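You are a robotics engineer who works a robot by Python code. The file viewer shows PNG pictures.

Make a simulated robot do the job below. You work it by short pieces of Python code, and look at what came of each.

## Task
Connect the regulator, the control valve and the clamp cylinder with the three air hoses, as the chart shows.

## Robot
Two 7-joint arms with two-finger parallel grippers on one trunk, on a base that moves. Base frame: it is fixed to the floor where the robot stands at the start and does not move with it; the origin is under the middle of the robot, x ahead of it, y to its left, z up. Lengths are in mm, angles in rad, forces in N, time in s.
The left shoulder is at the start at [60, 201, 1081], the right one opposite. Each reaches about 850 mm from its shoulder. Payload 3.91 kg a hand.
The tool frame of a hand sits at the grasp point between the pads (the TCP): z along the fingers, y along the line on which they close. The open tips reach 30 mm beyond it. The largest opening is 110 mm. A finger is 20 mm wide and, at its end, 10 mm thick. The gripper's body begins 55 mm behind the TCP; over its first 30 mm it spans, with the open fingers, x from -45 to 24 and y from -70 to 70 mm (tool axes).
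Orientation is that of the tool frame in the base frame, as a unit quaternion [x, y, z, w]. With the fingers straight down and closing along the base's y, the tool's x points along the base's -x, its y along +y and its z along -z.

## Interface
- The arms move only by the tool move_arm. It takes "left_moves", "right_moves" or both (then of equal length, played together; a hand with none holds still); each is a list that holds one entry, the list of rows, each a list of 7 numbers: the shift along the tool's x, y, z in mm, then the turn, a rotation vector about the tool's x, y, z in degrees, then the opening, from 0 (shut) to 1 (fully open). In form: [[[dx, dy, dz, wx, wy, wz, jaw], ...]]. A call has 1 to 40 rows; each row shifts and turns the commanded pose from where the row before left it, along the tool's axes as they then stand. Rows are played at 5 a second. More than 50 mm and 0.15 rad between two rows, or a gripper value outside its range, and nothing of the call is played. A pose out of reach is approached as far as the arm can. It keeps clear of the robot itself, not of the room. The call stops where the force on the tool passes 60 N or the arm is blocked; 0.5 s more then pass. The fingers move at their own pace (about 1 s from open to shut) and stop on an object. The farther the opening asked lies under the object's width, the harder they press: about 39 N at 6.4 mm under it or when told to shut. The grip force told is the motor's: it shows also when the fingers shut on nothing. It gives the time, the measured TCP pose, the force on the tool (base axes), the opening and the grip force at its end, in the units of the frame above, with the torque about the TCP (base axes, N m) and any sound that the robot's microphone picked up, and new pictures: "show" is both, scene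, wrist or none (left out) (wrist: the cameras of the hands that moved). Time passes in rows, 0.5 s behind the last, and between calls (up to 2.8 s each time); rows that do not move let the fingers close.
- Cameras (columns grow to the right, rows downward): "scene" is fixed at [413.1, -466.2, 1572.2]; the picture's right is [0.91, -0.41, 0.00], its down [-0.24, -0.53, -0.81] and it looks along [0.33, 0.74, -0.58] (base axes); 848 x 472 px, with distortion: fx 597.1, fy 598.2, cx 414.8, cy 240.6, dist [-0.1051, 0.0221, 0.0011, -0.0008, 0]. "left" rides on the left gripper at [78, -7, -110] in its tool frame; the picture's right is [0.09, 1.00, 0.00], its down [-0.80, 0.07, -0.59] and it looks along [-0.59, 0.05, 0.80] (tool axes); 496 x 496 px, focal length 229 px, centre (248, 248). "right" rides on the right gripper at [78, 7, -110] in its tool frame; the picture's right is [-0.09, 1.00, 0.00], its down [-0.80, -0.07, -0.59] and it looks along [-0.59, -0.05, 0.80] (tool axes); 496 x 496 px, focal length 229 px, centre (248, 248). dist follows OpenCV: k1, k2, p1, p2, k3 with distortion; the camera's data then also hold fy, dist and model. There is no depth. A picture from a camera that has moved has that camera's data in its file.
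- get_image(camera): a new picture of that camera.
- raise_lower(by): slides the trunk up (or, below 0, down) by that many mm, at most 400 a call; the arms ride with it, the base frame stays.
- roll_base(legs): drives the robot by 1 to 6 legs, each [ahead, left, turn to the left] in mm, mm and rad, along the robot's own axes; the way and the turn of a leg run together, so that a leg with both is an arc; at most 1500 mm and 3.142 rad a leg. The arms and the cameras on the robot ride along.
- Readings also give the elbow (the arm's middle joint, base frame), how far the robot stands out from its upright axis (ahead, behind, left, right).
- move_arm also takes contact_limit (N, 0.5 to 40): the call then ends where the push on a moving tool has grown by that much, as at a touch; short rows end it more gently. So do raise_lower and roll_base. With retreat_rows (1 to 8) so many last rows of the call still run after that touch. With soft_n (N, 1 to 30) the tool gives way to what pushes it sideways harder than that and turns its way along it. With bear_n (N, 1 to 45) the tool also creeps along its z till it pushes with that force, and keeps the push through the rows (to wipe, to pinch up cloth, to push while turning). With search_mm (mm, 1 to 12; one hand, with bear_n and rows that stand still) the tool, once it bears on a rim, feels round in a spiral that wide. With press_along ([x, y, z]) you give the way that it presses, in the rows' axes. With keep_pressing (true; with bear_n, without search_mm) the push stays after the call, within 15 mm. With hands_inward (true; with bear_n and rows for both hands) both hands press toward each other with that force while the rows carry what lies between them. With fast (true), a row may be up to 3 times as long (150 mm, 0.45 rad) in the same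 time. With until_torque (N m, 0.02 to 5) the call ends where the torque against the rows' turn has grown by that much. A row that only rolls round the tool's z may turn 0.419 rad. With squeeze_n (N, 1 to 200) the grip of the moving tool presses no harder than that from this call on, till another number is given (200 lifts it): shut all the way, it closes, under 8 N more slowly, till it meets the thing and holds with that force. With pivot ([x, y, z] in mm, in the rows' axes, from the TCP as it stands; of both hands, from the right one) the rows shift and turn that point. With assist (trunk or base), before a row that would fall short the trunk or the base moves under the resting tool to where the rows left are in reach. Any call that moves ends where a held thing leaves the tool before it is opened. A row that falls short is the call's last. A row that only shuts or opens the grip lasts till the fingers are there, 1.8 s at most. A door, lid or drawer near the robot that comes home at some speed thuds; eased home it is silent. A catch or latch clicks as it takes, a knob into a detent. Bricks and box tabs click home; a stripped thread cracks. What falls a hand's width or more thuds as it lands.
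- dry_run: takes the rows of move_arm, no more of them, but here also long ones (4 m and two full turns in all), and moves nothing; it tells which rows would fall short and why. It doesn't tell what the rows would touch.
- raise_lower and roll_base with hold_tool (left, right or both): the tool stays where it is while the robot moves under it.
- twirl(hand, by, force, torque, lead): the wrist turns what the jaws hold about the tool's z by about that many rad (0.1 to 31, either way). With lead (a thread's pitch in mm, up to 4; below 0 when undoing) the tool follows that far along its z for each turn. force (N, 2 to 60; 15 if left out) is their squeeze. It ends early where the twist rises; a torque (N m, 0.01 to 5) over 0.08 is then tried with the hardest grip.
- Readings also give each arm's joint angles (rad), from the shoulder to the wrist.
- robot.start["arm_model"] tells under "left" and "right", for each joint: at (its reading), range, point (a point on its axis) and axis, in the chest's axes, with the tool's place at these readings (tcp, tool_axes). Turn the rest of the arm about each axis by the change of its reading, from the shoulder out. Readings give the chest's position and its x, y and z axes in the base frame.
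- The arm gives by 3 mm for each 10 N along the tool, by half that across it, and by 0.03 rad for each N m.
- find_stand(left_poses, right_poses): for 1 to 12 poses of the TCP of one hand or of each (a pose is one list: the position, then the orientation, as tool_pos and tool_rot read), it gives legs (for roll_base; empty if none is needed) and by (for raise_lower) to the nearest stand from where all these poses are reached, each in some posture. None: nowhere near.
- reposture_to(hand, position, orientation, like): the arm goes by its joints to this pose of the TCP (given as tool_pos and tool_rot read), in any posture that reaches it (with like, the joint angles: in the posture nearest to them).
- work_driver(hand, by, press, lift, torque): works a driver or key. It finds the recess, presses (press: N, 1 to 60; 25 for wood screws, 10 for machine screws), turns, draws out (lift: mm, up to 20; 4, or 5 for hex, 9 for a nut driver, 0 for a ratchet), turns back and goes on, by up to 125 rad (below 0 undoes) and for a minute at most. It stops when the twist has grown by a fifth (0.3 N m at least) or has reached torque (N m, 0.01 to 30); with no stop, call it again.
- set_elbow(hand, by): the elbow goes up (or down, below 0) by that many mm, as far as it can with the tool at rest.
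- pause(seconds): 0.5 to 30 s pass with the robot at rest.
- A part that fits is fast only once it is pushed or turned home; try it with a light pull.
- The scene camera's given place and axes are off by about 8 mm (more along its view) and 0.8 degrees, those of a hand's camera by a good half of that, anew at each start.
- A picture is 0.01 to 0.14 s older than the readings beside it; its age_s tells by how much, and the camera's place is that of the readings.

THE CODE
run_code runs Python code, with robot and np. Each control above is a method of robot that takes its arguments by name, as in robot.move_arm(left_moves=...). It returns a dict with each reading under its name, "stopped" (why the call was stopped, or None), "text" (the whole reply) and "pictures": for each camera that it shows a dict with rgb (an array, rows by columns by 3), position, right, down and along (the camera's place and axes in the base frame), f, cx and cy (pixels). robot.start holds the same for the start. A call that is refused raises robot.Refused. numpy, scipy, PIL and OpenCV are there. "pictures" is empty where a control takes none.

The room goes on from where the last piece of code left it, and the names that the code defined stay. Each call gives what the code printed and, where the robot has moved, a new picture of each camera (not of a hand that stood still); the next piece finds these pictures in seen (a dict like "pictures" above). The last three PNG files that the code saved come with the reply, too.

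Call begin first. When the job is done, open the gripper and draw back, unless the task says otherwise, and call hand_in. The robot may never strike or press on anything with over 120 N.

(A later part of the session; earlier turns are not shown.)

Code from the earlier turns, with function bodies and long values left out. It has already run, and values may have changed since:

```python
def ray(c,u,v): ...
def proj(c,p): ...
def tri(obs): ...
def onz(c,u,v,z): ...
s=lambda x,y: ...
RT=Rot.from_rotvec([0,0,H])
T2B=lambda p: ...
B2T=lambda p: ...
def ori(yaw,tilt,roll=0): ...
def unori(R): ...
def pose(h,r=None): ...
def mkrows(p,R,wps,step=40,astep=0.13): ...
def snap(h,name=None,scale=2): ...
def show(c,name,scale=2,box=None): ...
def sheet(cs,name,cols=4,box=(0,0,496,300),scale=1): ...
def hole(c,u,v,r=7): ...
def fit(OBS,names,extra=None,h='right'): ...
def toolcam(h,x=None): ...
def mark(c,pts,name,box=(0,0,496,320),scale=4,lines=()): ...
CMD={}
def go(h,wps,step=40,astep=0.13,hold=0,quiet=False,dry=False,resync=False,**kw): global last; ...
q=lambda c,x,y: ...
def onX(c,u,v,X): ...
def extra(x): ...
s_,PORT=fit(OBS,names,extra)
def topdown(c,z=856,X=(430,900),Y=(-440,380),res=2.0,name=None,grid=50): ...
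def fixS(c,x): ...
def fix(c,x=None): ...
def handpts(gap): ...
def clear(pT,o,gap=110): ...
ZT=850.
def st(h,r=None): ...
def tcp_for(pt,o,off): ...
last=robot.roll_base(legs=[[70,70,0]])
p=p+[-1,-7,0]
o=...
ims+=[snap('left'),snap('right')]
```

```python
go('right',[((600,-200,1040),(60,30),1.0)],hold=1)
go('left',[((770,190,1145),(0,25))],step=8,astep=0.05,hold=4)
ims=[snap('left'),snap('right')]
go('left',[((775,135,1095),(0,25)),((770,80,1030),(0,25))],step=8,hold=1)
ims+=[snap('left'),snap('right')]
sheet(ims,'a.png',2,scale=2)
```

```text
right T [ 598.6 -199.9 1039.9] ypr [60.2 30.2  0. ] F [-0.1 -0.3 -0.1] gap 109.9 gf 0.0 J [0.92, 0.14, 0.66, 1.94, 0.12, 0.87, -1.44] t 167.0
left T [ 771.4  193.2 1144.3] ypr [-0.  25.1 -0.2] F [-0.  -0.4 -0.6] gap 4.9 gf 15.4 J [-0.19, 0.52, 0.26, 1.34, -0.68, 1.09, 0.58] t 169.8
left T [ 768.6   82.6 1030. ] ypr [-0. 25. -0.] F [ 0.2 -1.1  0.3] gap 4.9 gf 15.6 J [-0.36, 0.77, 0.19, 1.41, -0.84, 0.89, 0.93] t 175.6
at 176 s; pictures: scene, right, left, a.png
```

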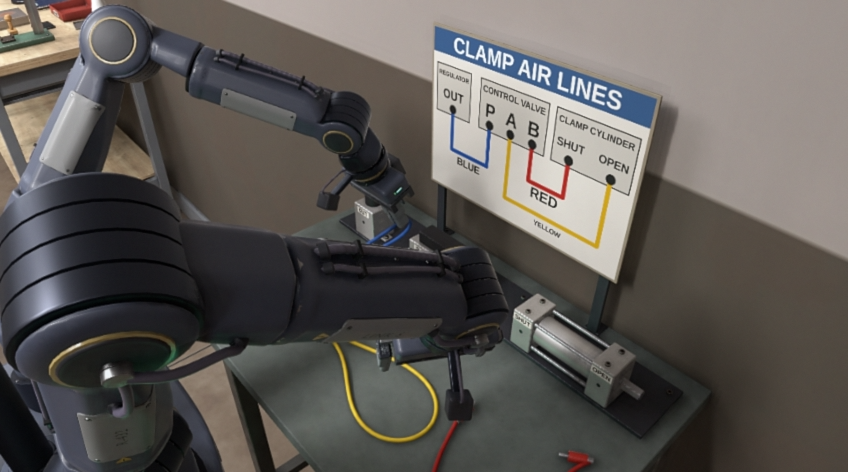

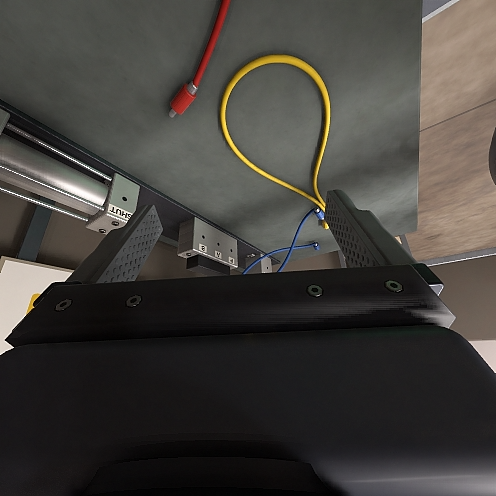

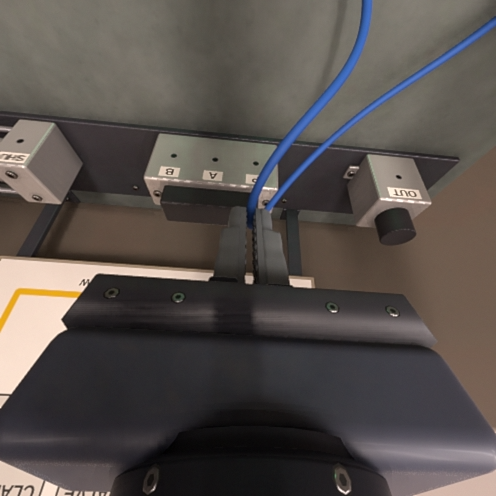

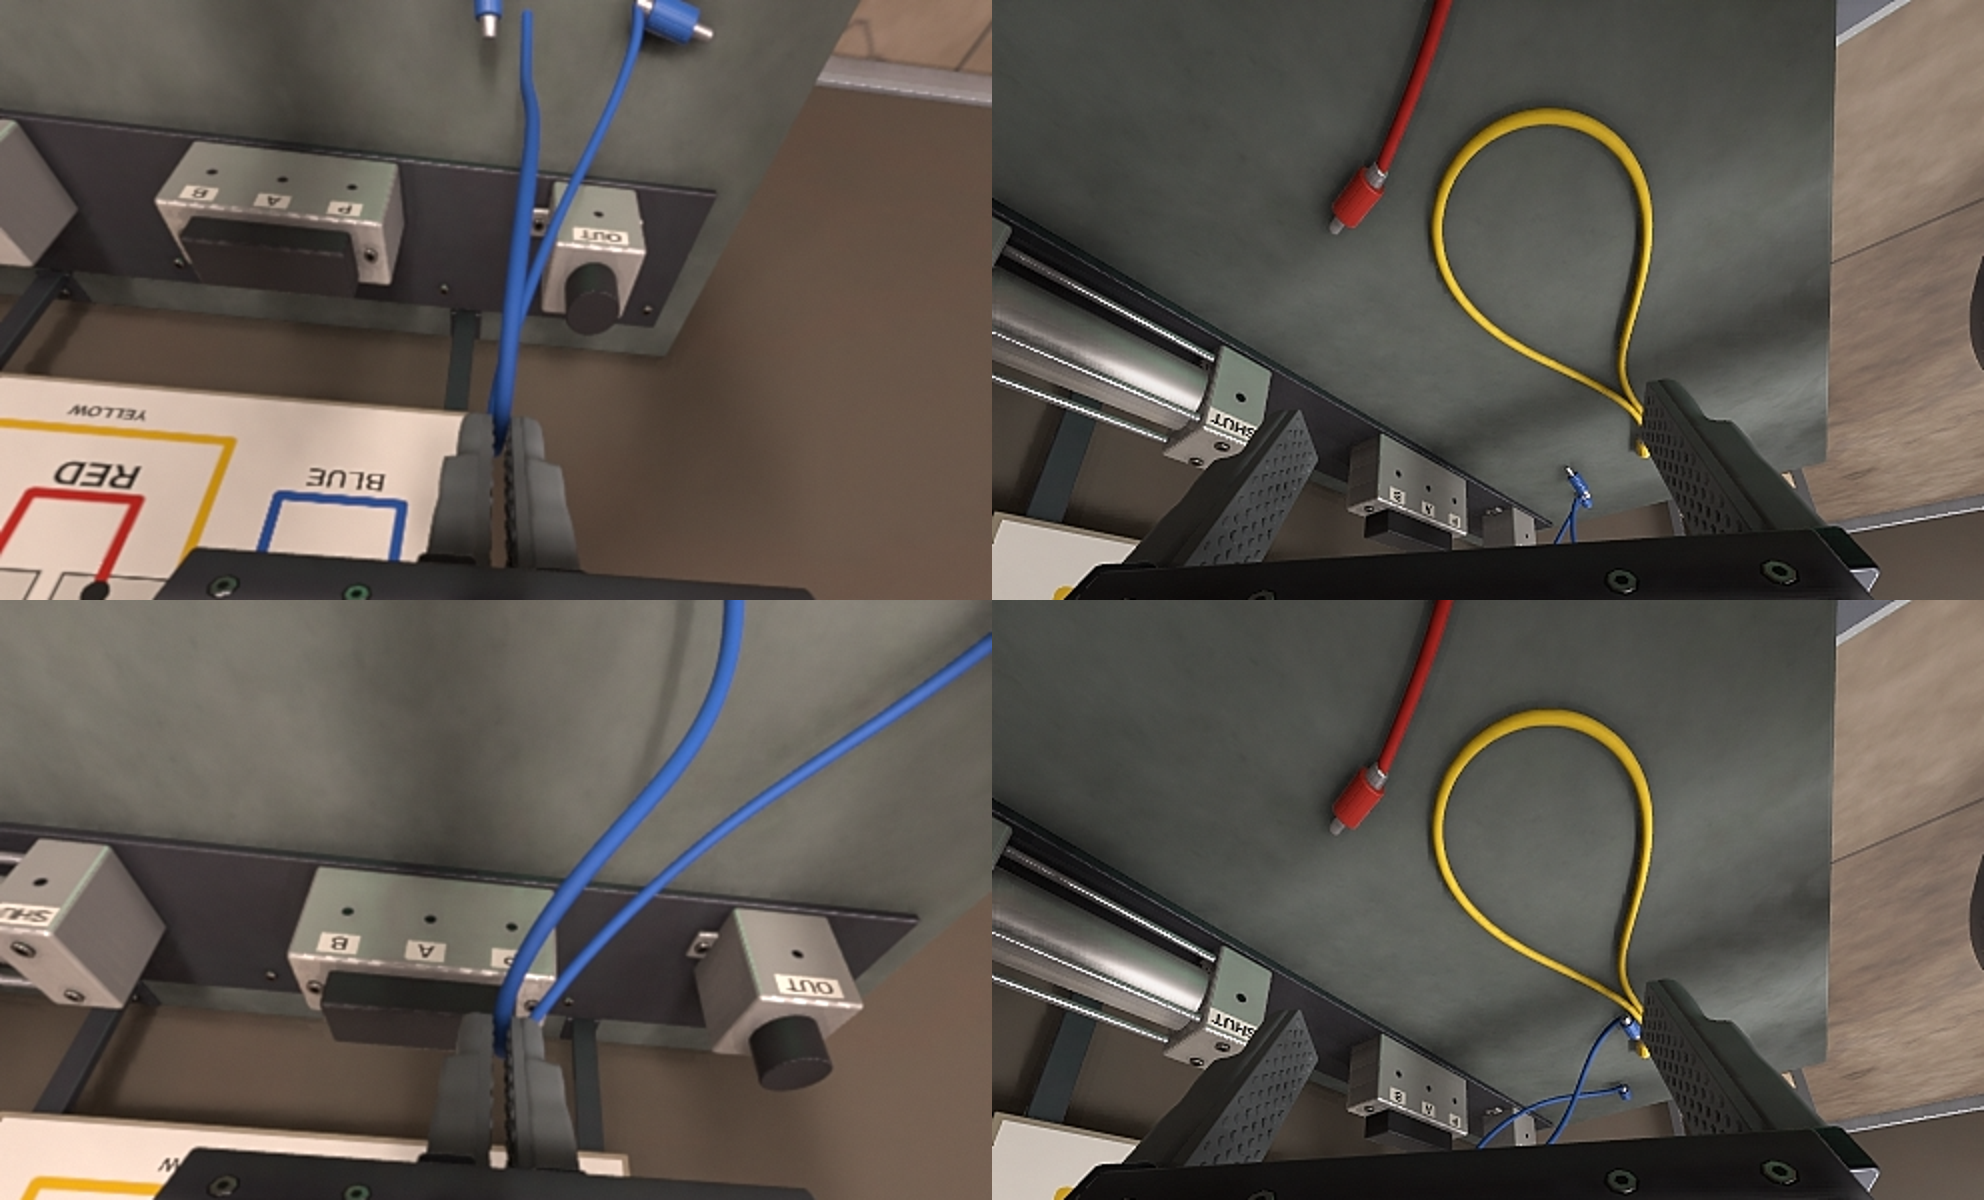

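```python
go('left',[((770,10,1030),(-10,20)),((765,-25,980),(-20,15))],step=8,astep=0.05,hold=1)
ims=[snap('left'),snap('right')]
print(clear((755,-20,884),(-20,10),30))
go('left',[((755,-20,930),(-20,10)),((755,-20,886),(-20,10))],step=8,hold=1)
go('left',[((755,-20,886),(-20,10),0.25)],hold=4)
go('left',[((755,-20,960),(-20,10),0.25),((620,330,1100),(-50,15),1.0)],hold=1)
go('right',[((690,50,1080),(0,-8),1.0)],hold=3)
c=snap('right');topdown(c,name='a.png')
```

```text
left T [766.  -23.8 980.3] ypr [-20.1  14.9  -0. ] F [ 0.3  0.4 -0.4] gap 5.0 gf 15.9 J [-0.41, 1.06, 0.32, 1.11, -0.74, 1.04, 0.56] t 179.9
(np.float64(2.7), 'valve', np.float64(22.5))
left T [755.4 -18.  885.9] ypr [-20.   10.1  -0. ] F [0.1 0.4 0.2] gap 4.8 gf 15.2 J [-0.36, 1.2, 0.29, 1.14, -0.77, 0.96, 0.58] t 182.9
left T [755.6 -18.1 886. ] ypr [-19.9  10.    0.1] F [0.7 0.4 0.1] gap 27.7 gf 0.1 J [-0.36, 1.2, 0.29, 1.13, -0.77, 0.96, 0.58] t 184.6
left T [ 620.5  331.3 1098.8] ypr [-50.   15.   -0.2] F [-0.  -0.4 -1. ] gap 109.9 gf 0.1 J [0.58, 0.15, 0.59, 1.75, -0.26, 1.11, -0.81] t 188.4
right T [ 691.2   49.6 1078.5] ypr [ 0.1 -7.9 -0.1] F [ 0.6 -0.1  0.3] gap 109.9 gf 0.1 J [-0.24, 0.8, 0.42, 1.16, -0.5, 1.56, 0.71] t 191.8
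at 192 s; pictures: scene, right, left, a.png
```

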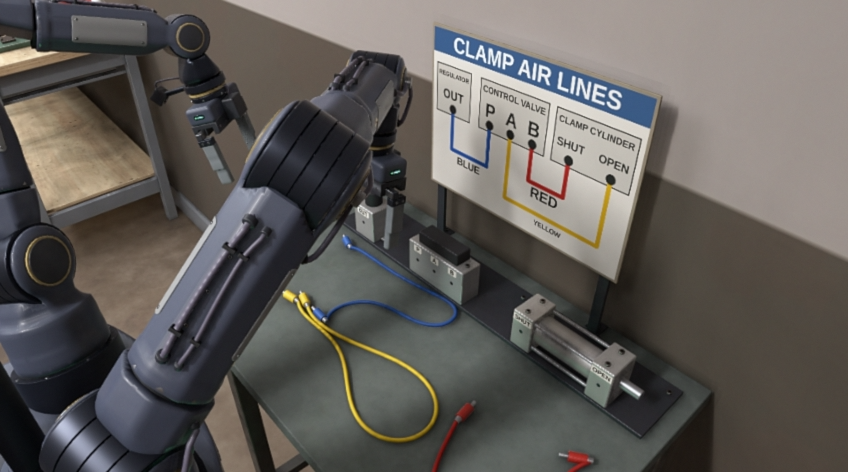

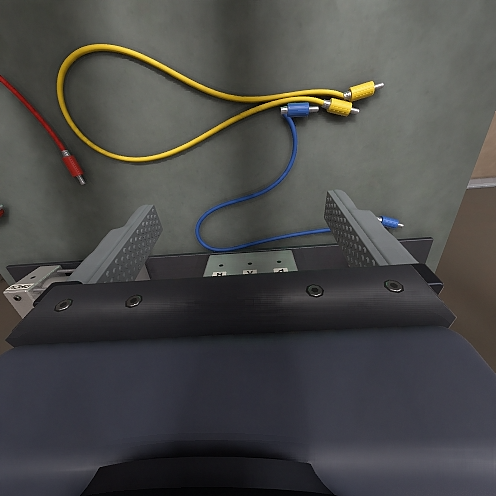

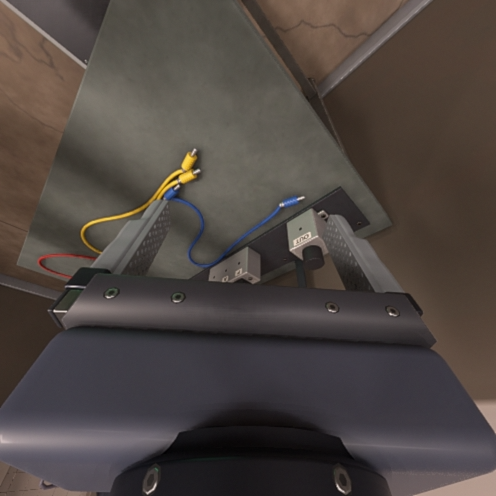

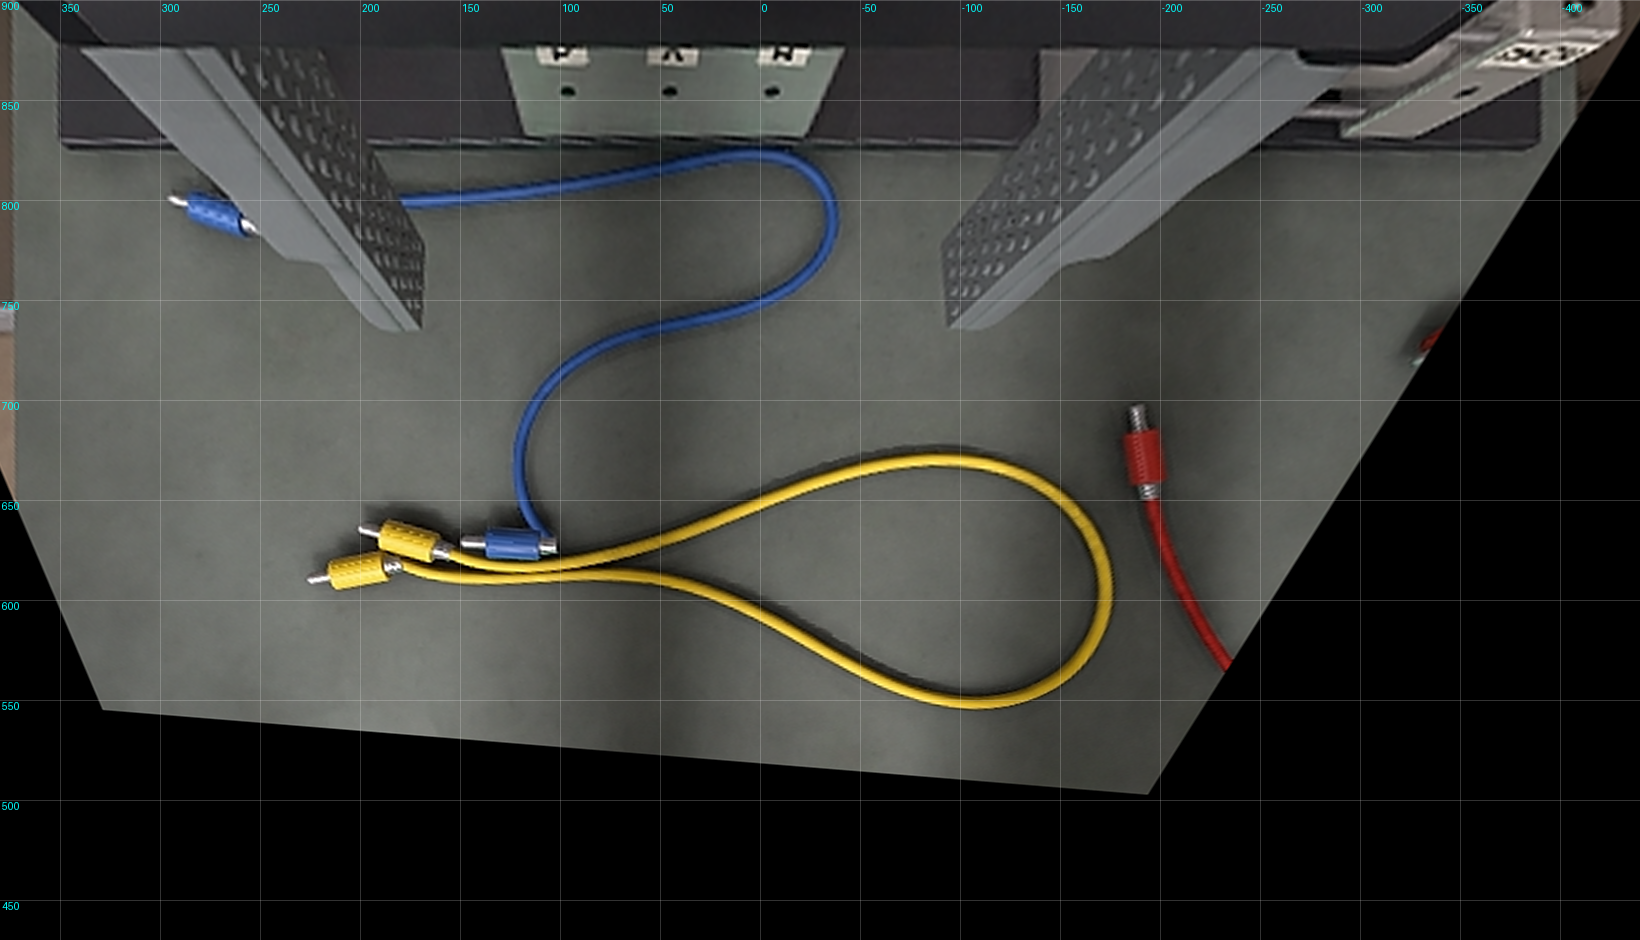

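```python
TILT=15
def grasp_pose(x,y,yaw,tilt=TILT,low=1.3,back=2.0):
    """TCP for gripping a plug whose body centre is (x,y); lowest finger corner 'low' above table"""
    t=np.radians(tilt);z=ZT+low+30*np.cos(t)+10*abs(np.sin(t))
    d=np.array([np.cos(np.radians(yaw)),np.sin(np.radians(yaw))])
    off=(z-858)*np.tan(t)+back
    return np.array([x-d[0]*off,y-d[1]*off,z]),(yaw,tilt)
def hover(x,y,yaw,h=35,jaw=0.4,via=(),tilt=TILT,name='a.png'):
    p,o=grasp_pose(x,y,yaw,tilt)
    print('clear',clear(p,o,jaw*110))
    go('right',list(via)+[(p+[0,0,h],o,jaw)],hold=4)
    c=snap('right')
    topdown(c,z=858,X=(round(x)-50,round(x)+50),Y=(round(y)-50,round(y)+50),res=10,name=name,grid=10)
    return c
c=hover(671,-192,6,via=[((665,-190,1000),(6,15),0.4)])
show(c,'b.png',6,(170,120,330,280))
```

```text
clear (np.float64(1.3), 'open', np.float64(132.0))
right T [ 661.5 -193.4  918.5] ypr [ 6.3 15.   0. ] F [0.6 0.2 1.2] gap 58.8 gf 0.0 J [0.35, 0.51, 0.25, 1.93, -0.82, 0.55, 0.39] t 195.6
at 196 s; pictures: scene, right, a.png, b.png
```

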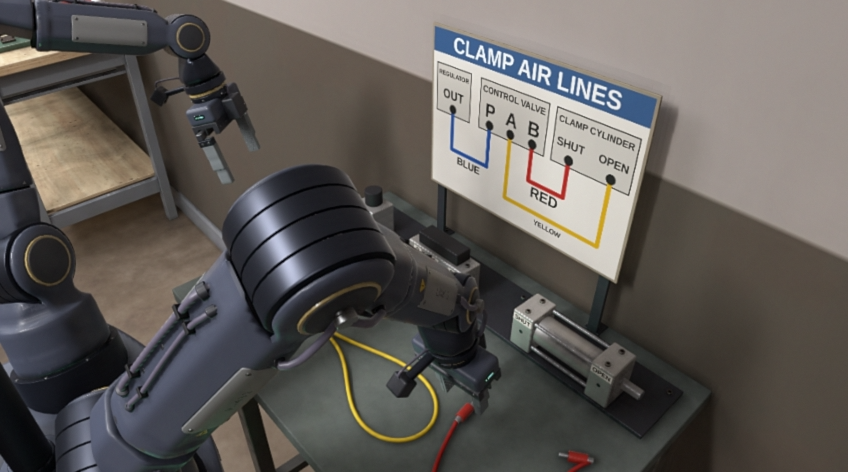

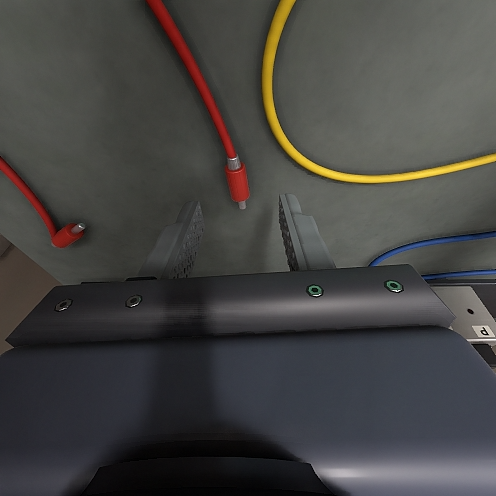

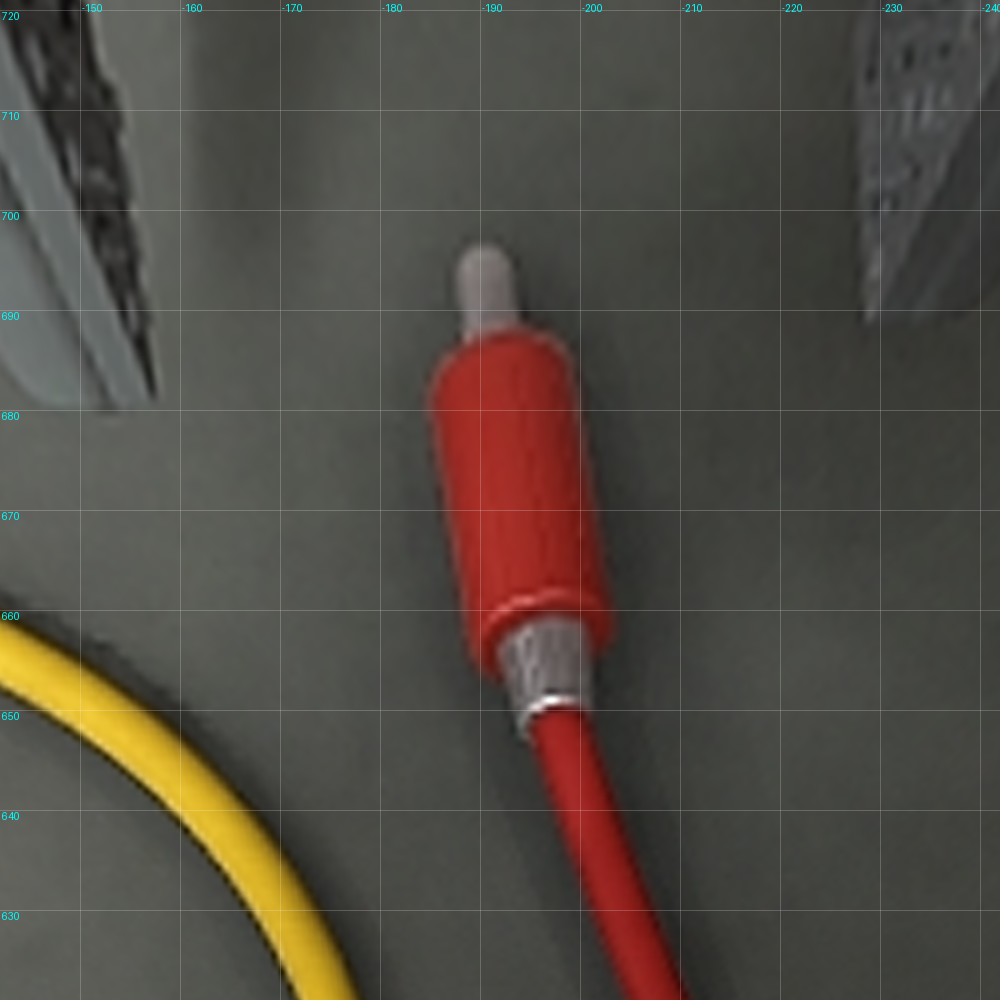

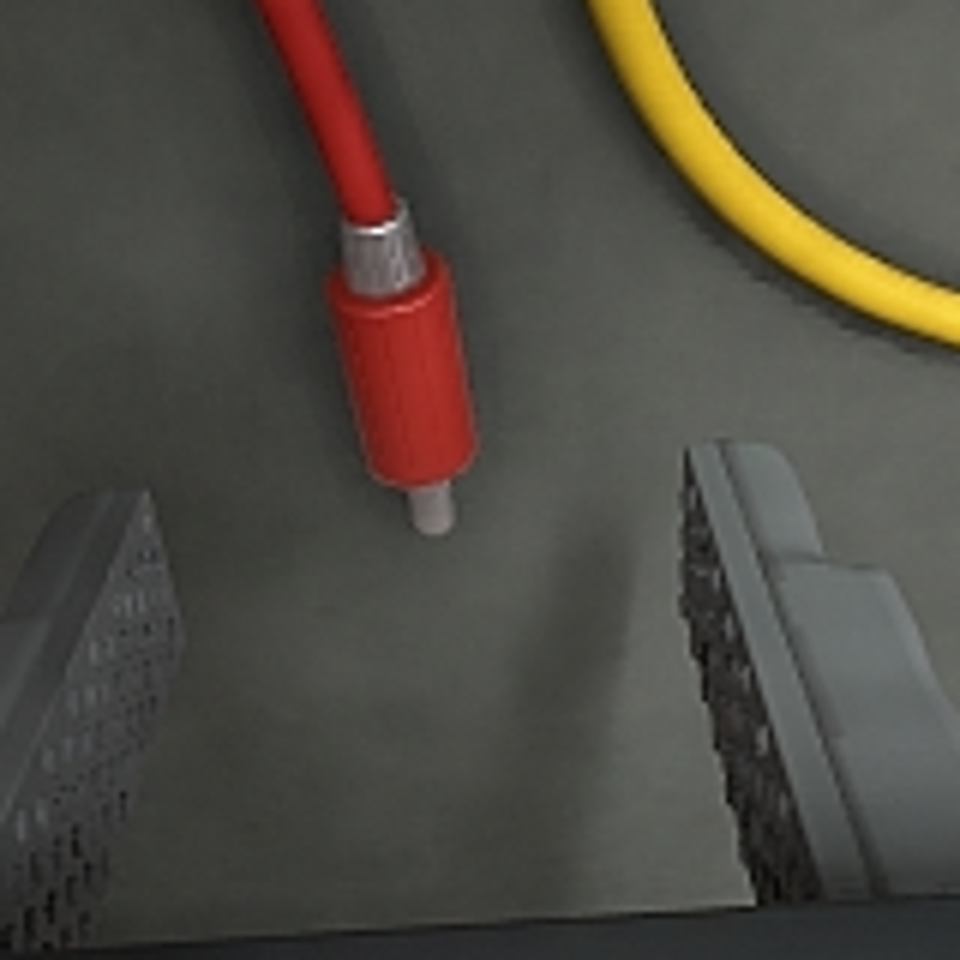

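```python
ZA=857.
def grasp_pose(x,y,yaw,tilt=TILT,low=1.2,back=1.0):
    t=np.radians(tilt);z=ZT+low+30*np.cos(t)+10*abs(np.sin(t))
    d=np.array([np.cos(np.radians(yaw)),np.sin(np.radians(yaw))])
    off=(z-ZA)*np.tan(t)+back
    return np.array([x-d[0]*off,y-d[1]*off,z]),(yaw,tilt)
p,o=grasp_pose(669.5,-193.8,9.5)
go('right',[(p+[0,0,20],o,0.25)],hold=6,squeeze_n=200)
go('right',[(p,o,0.25)],step=5,hold=3,contact_limit=5)
c1=snap('right')
topdown(c1,z=ZA,X=(620,720),Y=(-244,-144),res=10,name='a.png',grid=10)
```

```text
right T [ 660.9 -196.5  903.1] ypr [ 9.5 14.7 -0.1] F [ 0.4 -0.  -0.2] gap 27.1 gf 0.0 J [0.37, 0.54, 0.25, 1.93, -0.84, 0.51, 0.33] t 198.5
right T [ 661.6 -196.1  881.2] ypr [ 9.5 14.7 -0.1] F [ 0.3  0.1 -0.6] gap 27.1 gf 0.1 J [0.35, 0.59, 0.2, 1.94, -0.89, 0.46, 0.38] t 200.1
at 200 s; pictures: scene, right, a.png
```

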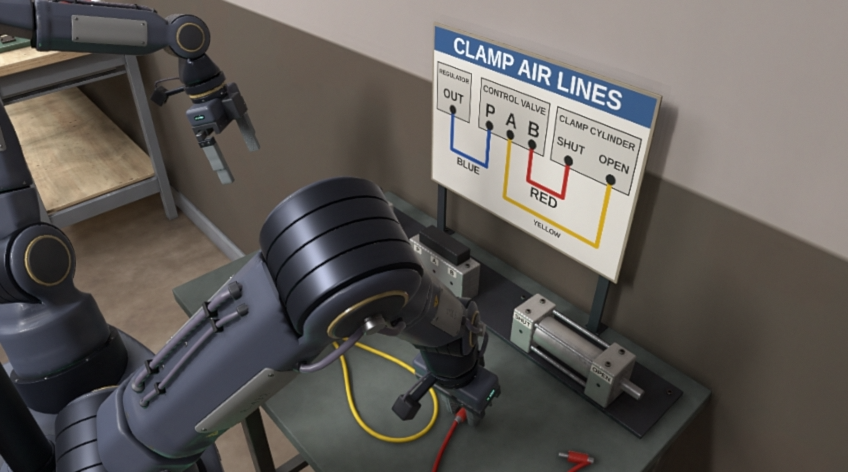

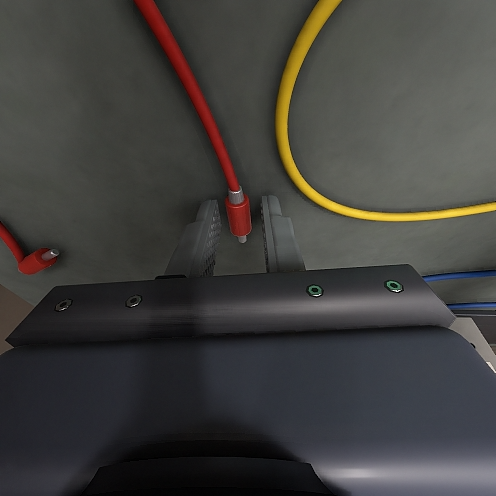

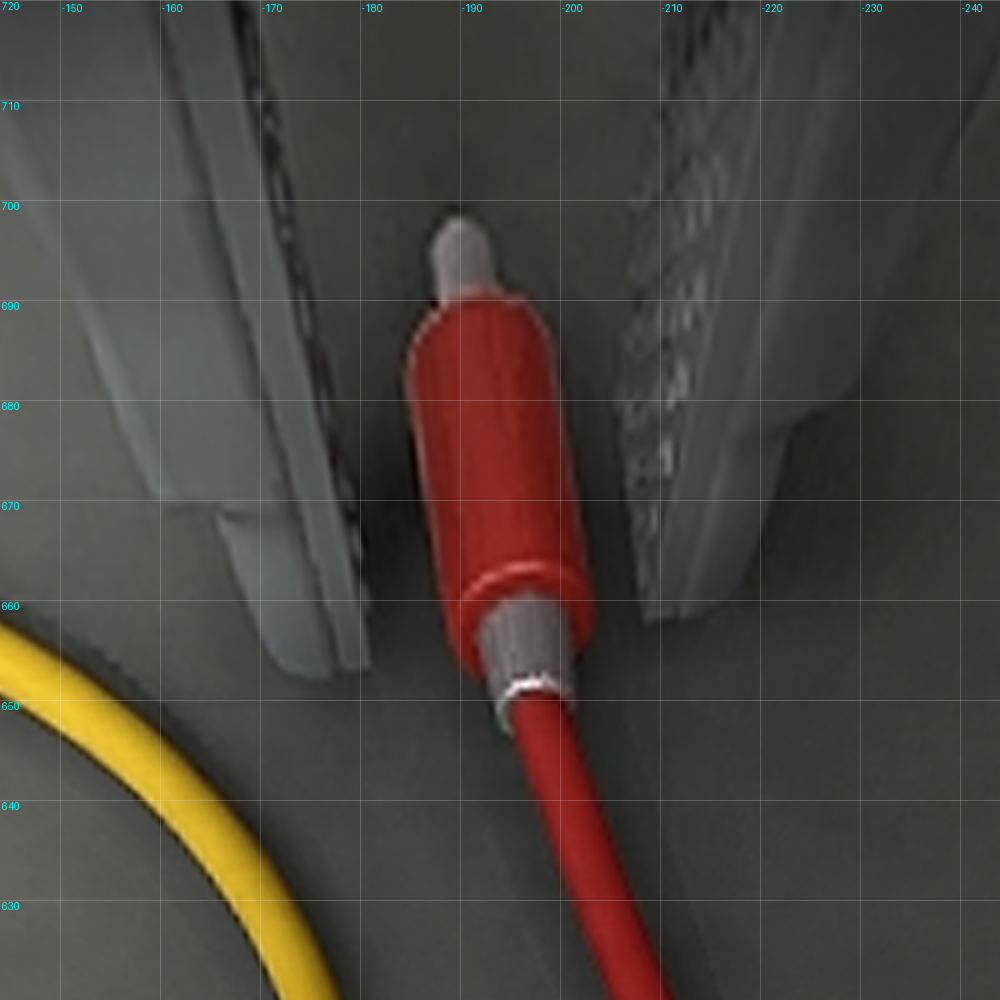

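```python
go('right',[(p,o,0.0)],hold=4)
c2=snap('right');gp=pose('right');print(last['right_torque'])
go('right',[(p+[0,0,40],o)],step=8,hold=3)
c3=snap('right')
sheet([c1,c2,c3],'a.png',3,box=(205,170,275,260),scale=9)
```

```text
right T [ 663.  -194.3  883.2] ypr [ 9.5 14.7  0. ] F [ 0.8 -0.4 -0.6] gap 13.6 gf 38.7 J [0.35, 0.59, 0.2, 1.94, -0.89, 0.46, 0.38] t 201.7
[-0.03, 0.01, 0.02]
right T [ 663.5 -196.5  921.8] ypr [ 9.4 14.7 -0.1] F [-0.6 -0.  -1.1] gap 13.6 gf 38.7 J [0.38, 0.5, 0.28, 1.92, -0.78, 0.56, 0.28] t 203.4
at 203 s; pictures: scene, right, a.png
```

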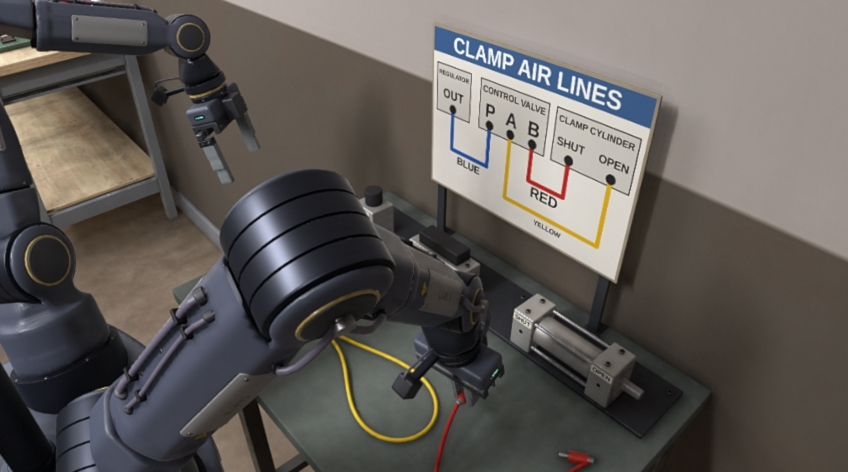

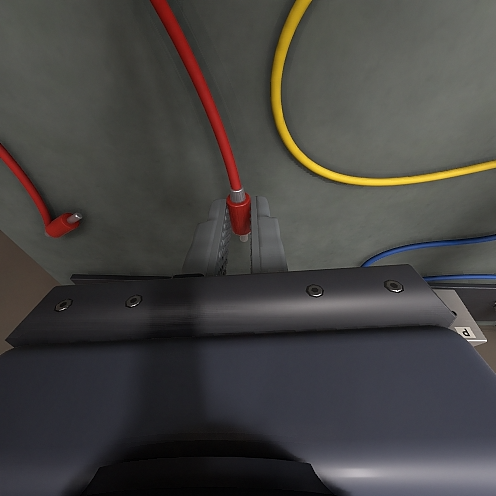

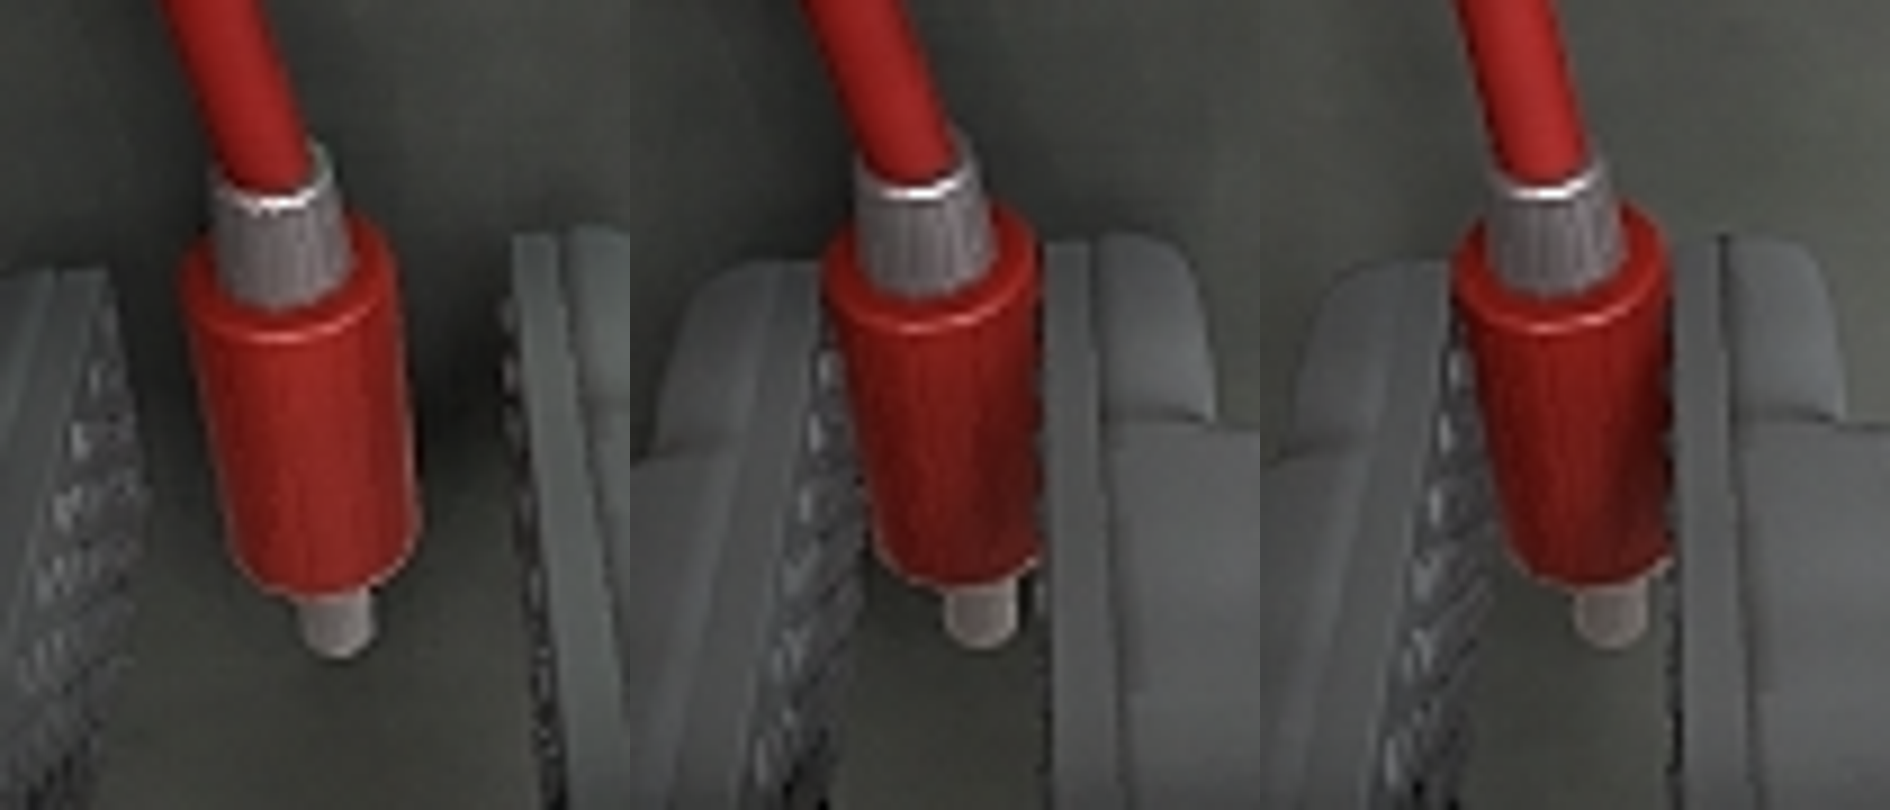

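```python
def tip_in_tool(u,v,zt,tilt):
    """pin end centre pixel -> tool frame, using axis height at the grasp (TCP height zt)"""
    tc=toolcam('right');o_,d_=ray(tc,u,v);R=RT.inv()*ori(0,tilt)
    ow=R.apply(o_)+[0,0,zt];dw=R.apply(d_);w=ow+dw*(ZA-ow[2])/dw[2]
    print('tip rel TCP (level frame)',w-[0,0,zt]);return R.inv().apply(w-[0,0,zt])
TIP=tip_in_tool(243.6,239.3,882.3,14.7);print(TIP)
def port_pose(n,gapx,dy=0,dz=0,tilt=TILT):
    pt=np.array([827.2,PORT[n][1],894.9])+[-gapx,dy,dz]
    return tcp_for(pt,(0,tilt),TIP),(0,tilt)
def look(n,name='a.png',tilt=TILT):
    c=snap('right');tc=toolcam('right')
    u,v=proj(fix(c),T2B(PORT[n]));hu,hv,a=hole(c,u,v,6)
    p,R=pose('right');RTl=RT.inv()*R
    # hole relative to the tip, assuming the face at known X
    o_,d_=ray(tc,hu,hv);pc=B2T(CMD['right'][0]);ow=RTl.apply(o_)+pc;dw=RTl.apply(d_);hw=ow+dw*(827.2-ow[0])/dw[0]
    tw=RTl.apply(TIP)+pc
    print('pred px',round(u,1),round(v,1),'found',round(hu,1),round(hv,1),'area',round(a),'hole-tip (cmd pose)',hw-tw,'hole',hw,'meas-cmd',B2T(p)-pc)
    ax=RTl.inv().apply([1,0,0])
    mark(c,[(hu,hv),proj(tc,TIP)],name,box=(200,170,300,280),scale=9,lines=[proj(tc,[TIP-ax*45,TIP+ax*30])])
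    return c,hw-tw
pp,oo=port_pose('B',12);print(pp,clear(pp,oo,14),clear(*port_pose('B',-13),14))
go('right',[((700,-170,965),(5,15)),(pp+[-30,0,30],oo),(pp,oo)],step=15,hold=4)
c,e=look('B')
```

```text
tip rel TCP (level frame) [ 32.7   0.3 -25.3]
[-25.2   0.3  32.8]
[782.4  -0.1 920. ] (np.float64(38.5), 'valve', np.float64(27.2)) (np.float64(38.5), 'valve', np.float64(2.2))
right T [781.9   1.7 919.6] ypr [ 0.1 15.2 -0.1] F [-0.2 -1.1 -1. ] gap 13.6 gf 38.7 J [-0.13, 0.93, 0.24, 1.39, -0.84, 0.84, 0.8] t 208.3
pred px 243.8 248.9 found 242.5 249.4 area 44 hole-tip (cmd pose) [11.9 -2.   0.1] hole [827.2  -1.8 895.1] meas-cmd [-0.5  1.8 -0.4]
at 208 s; pictures: scene, right, a.png
```

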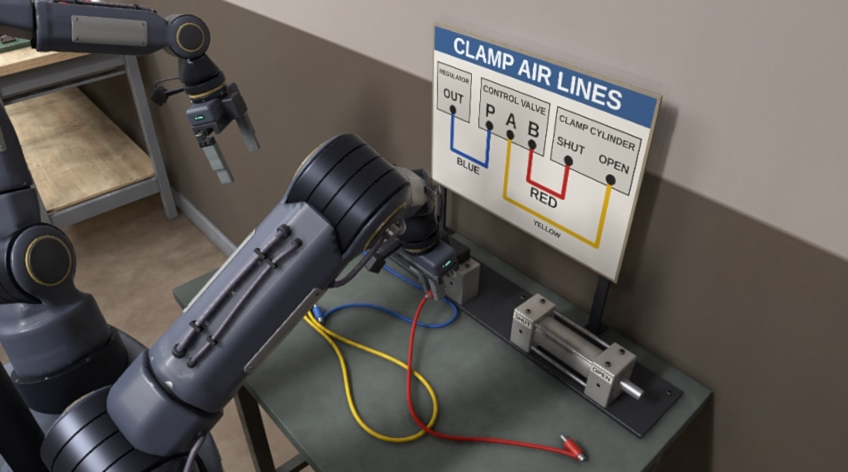

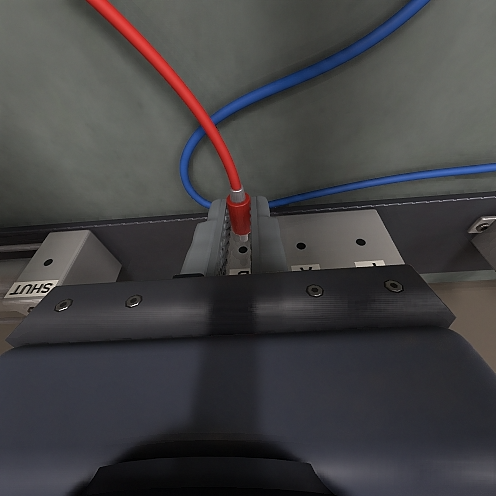

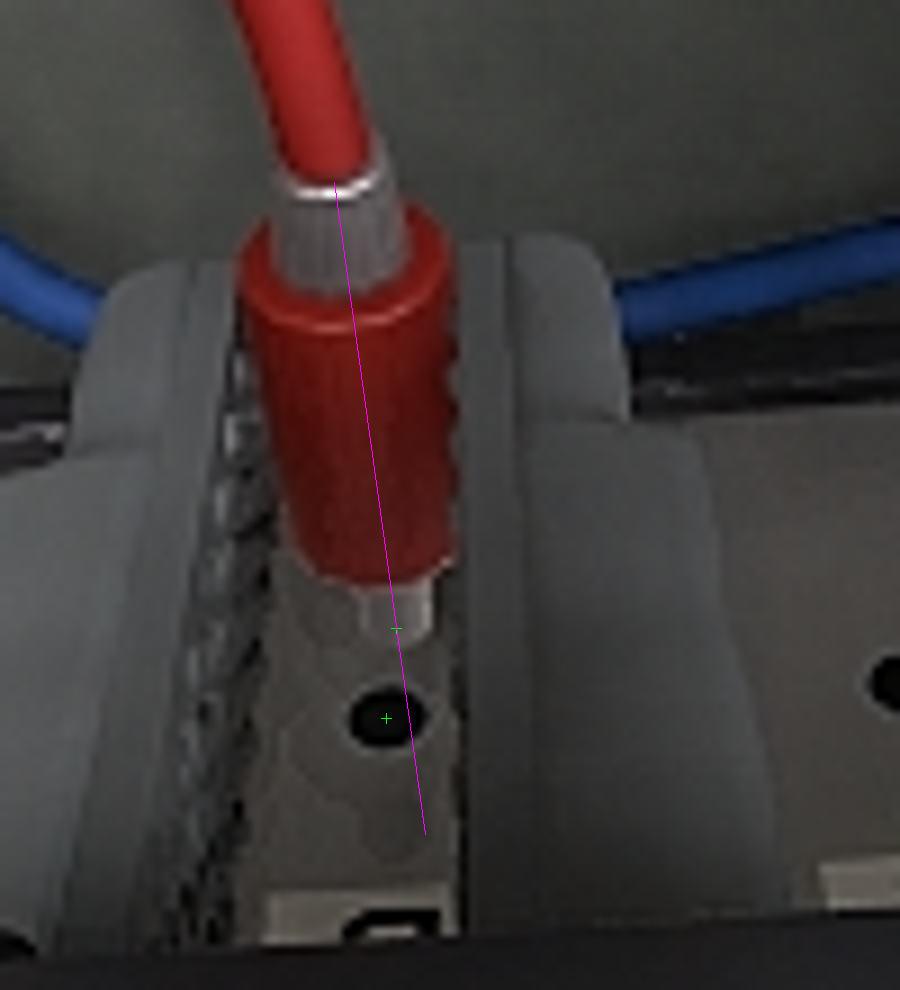

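```python
DY,DZ=-2.0,0.1
pp,oo=port_pose('B',4,DY,DZ)
go('right',[(pp,oo)],step=4,hold=4)
c,e=look('B')
```

```text
right T [789.4  -2.5 919.4] ypr [ 0.1 15.2 -0.1] F [-0.1  0.   0.5] gap 13.6 gf 39.3 J [-0.12, 0.95, 0.24, 1.36, -0.84, 0.85, 0.77] t 209.8
pred px 244.6 243.2 found 245.9 244.2 area 48 hole-tip (cmd pose) [3.9 1.3 1.7] hole [827.2  -0.5 896.8] meas-cmd [-1.  -0.4 -0.7]
at 210 s; pictures: scene, right, a.png
```

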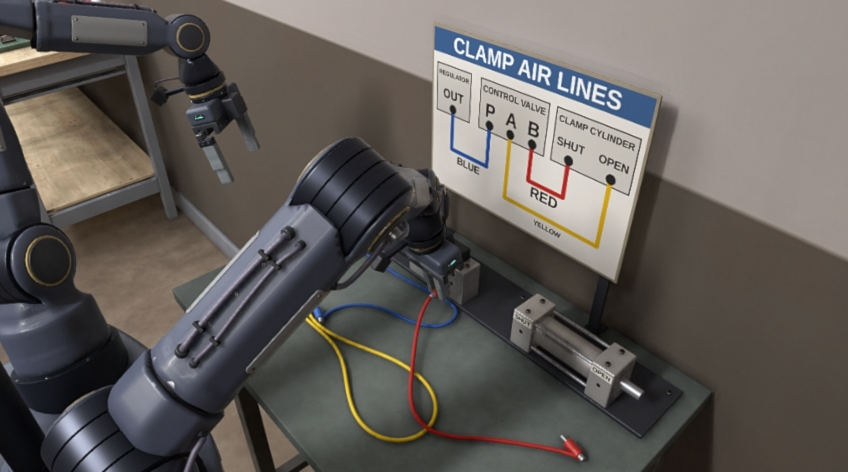

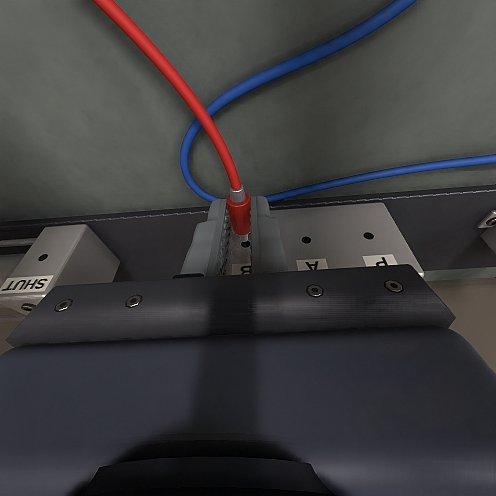

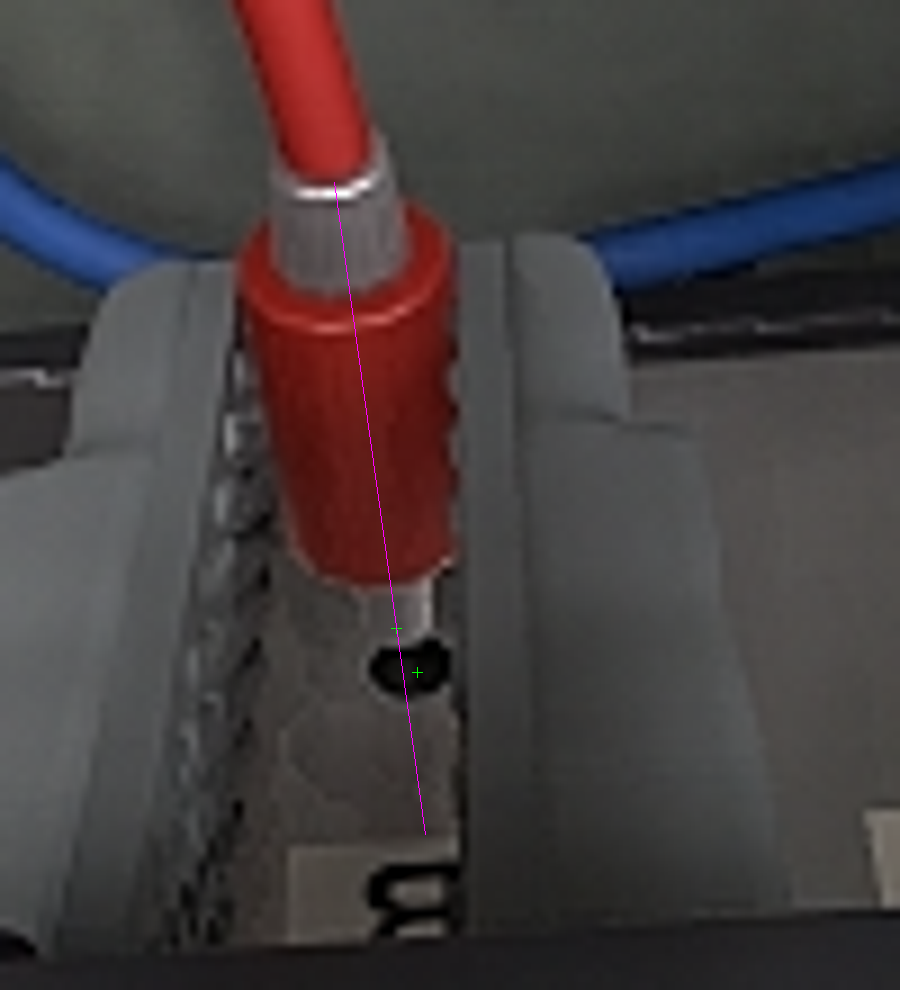

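```python
DY,DZ=-1.6,0.3
def tipnow():
    p,R=pose('right');return B2T(p+R.apply(TIP))
pp,oo=port_pose('B',3,DY,DZ);go('right',[(pp,oo)],hold=1,quiet=True)
pp,oo=port_pose('B',-14,DY,DZ)
go('right',[(pp,oo)],step=1.0,contact_limit=10)
print('tip',tipnow(),last['right_torque'])
c=snap('right');show(c,'a.png',9,(200,170,300,280))
```

```text
right T [803.5  -0.3 919.9] ypr [ 0.2 14.6 -0.2] F [-2.1 -0.3  2.6] gap 13.6 gf 39.1 J [-0.12, 0.98, 0.25, 1.29, -0.82, 0.89, 0.73] t 213.8
   >> stopped in row 15 (right hand): the force on the tool changed by as much as was asked; the commanded pose now lies on the row's line, as far along as the tool got
tip [836.1   0.1 894.5] [-0.02, -0.01, 0.0]
at 214 s; pictures: scene, right, a.png
```

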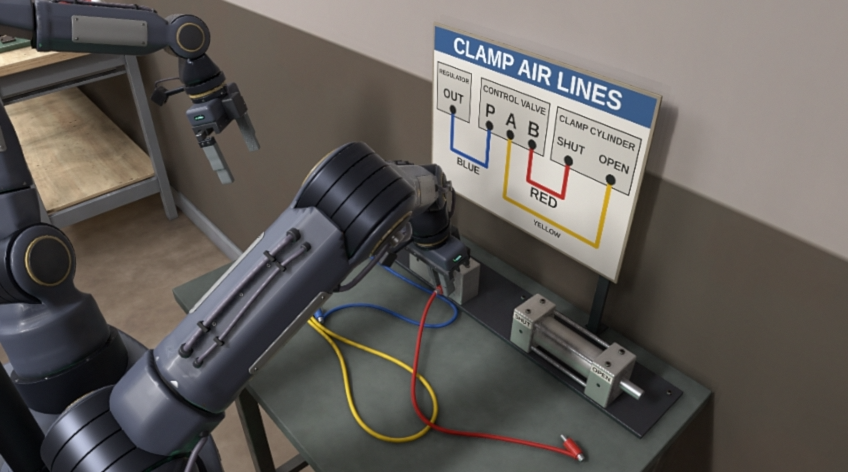

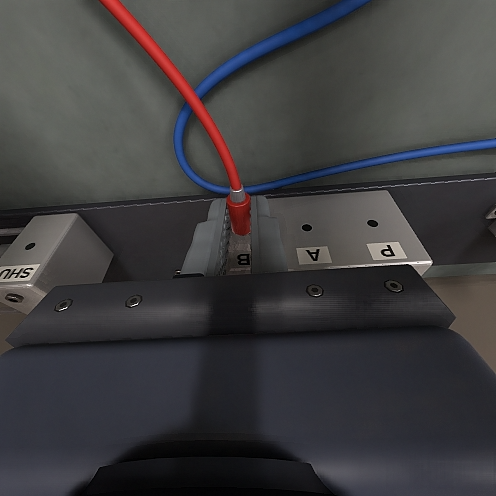

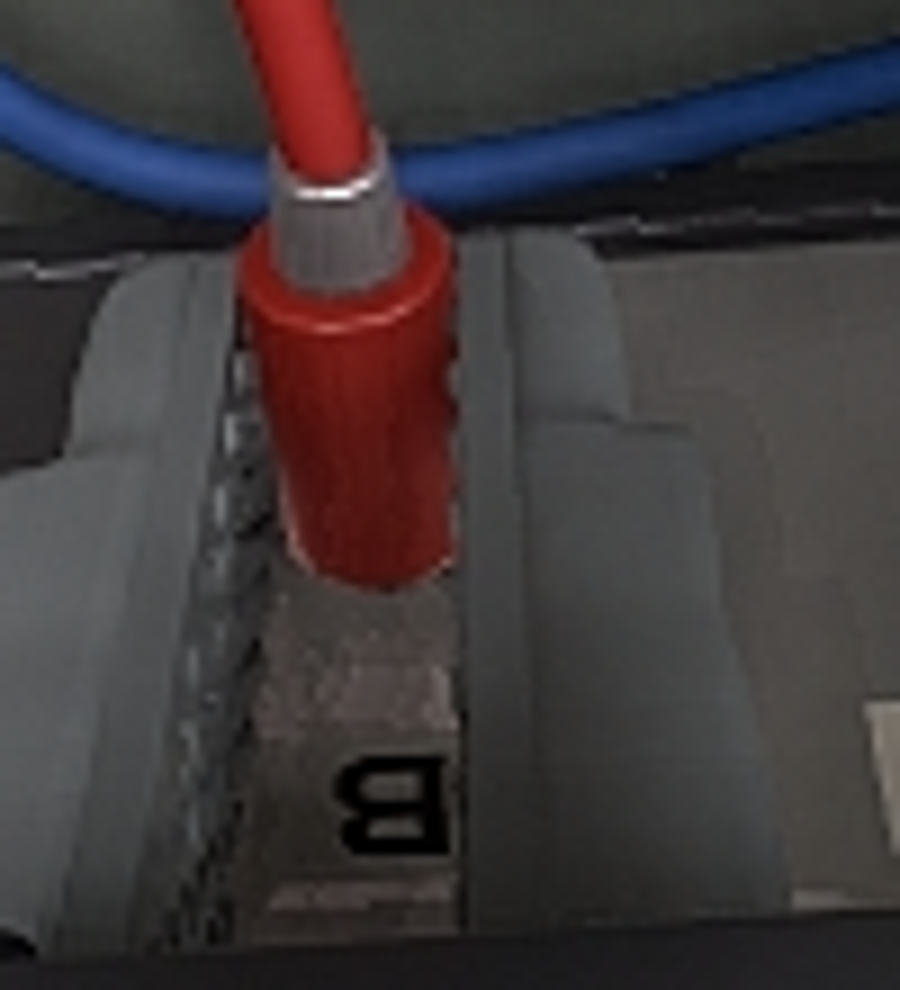

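```python
def push(dx,lim,step=0.7,hold=0):
    p,R=CMD['right']
    go('right',[(B2T(p)+[dx,0,0],R)],step=step,contact_limit=lim,hold=hold)
    print('   tip',tipnow(),last['right_torque'])
for i in range(4):
    push(2.5,35,hold=2)
    if last['stopped'] or B2T(last['right_contact_force'])[0]<-25:break
c=snap('right');show(c,'a.png',9,(200,170,300,280))
```

```text
right T [803.4  -0.5 919.8] ypr [ 0.2 14.7  0.3] F [-6.1  0.2  3.2] gap 13.6 gf 38.7 J [-0.12, 0.98, 0.25, 1.29, -0.82, 0.88, 0.73] t 215.2
   tip [836.1   0.1 894.5] [-0.07, -0.01, 0.0]
right T [804.   -0.4 920. ] ypr [ 0.3 14.2 -0. ] F [-11.5  -0.3   4.5] gap 13.6 gf 38.6 J [-0.12, 0.98, 0.25, 1.27, -0.81, 0.9, 0.72] t 216.6
   tip [836.4   0.1 894.4] [-0.12, 0.13, -0.03]
right T [806.7  -1.7 920.4] ypr [ 0.2 14.4  0.1] F [-9.9  0.   4.1] gap 13.6 gf 39.2 J [-0.12, 0.99, 0.25, 1.26, -0.81, 0.9, 0.71] t 218.0
   >> heard: snap
   tip [839.2  -1.2 894.9] [-0.06, 0.09, 0.0]
right T [806.9  -1.6 920.5] ypr [ 0.2 14.3  0.1] F [-12.3  -0.5   5.6] gap 13.6 gf 38.8 J [-0.12, 1.0, 0.26, 1.25, -0.81, 0.9, 0.71] t 219.4
   tip [839.4  -1.1 895. ] [-0.02, 0.08, -0.04]
at 219 s; pictures: scene, right, a.png
```

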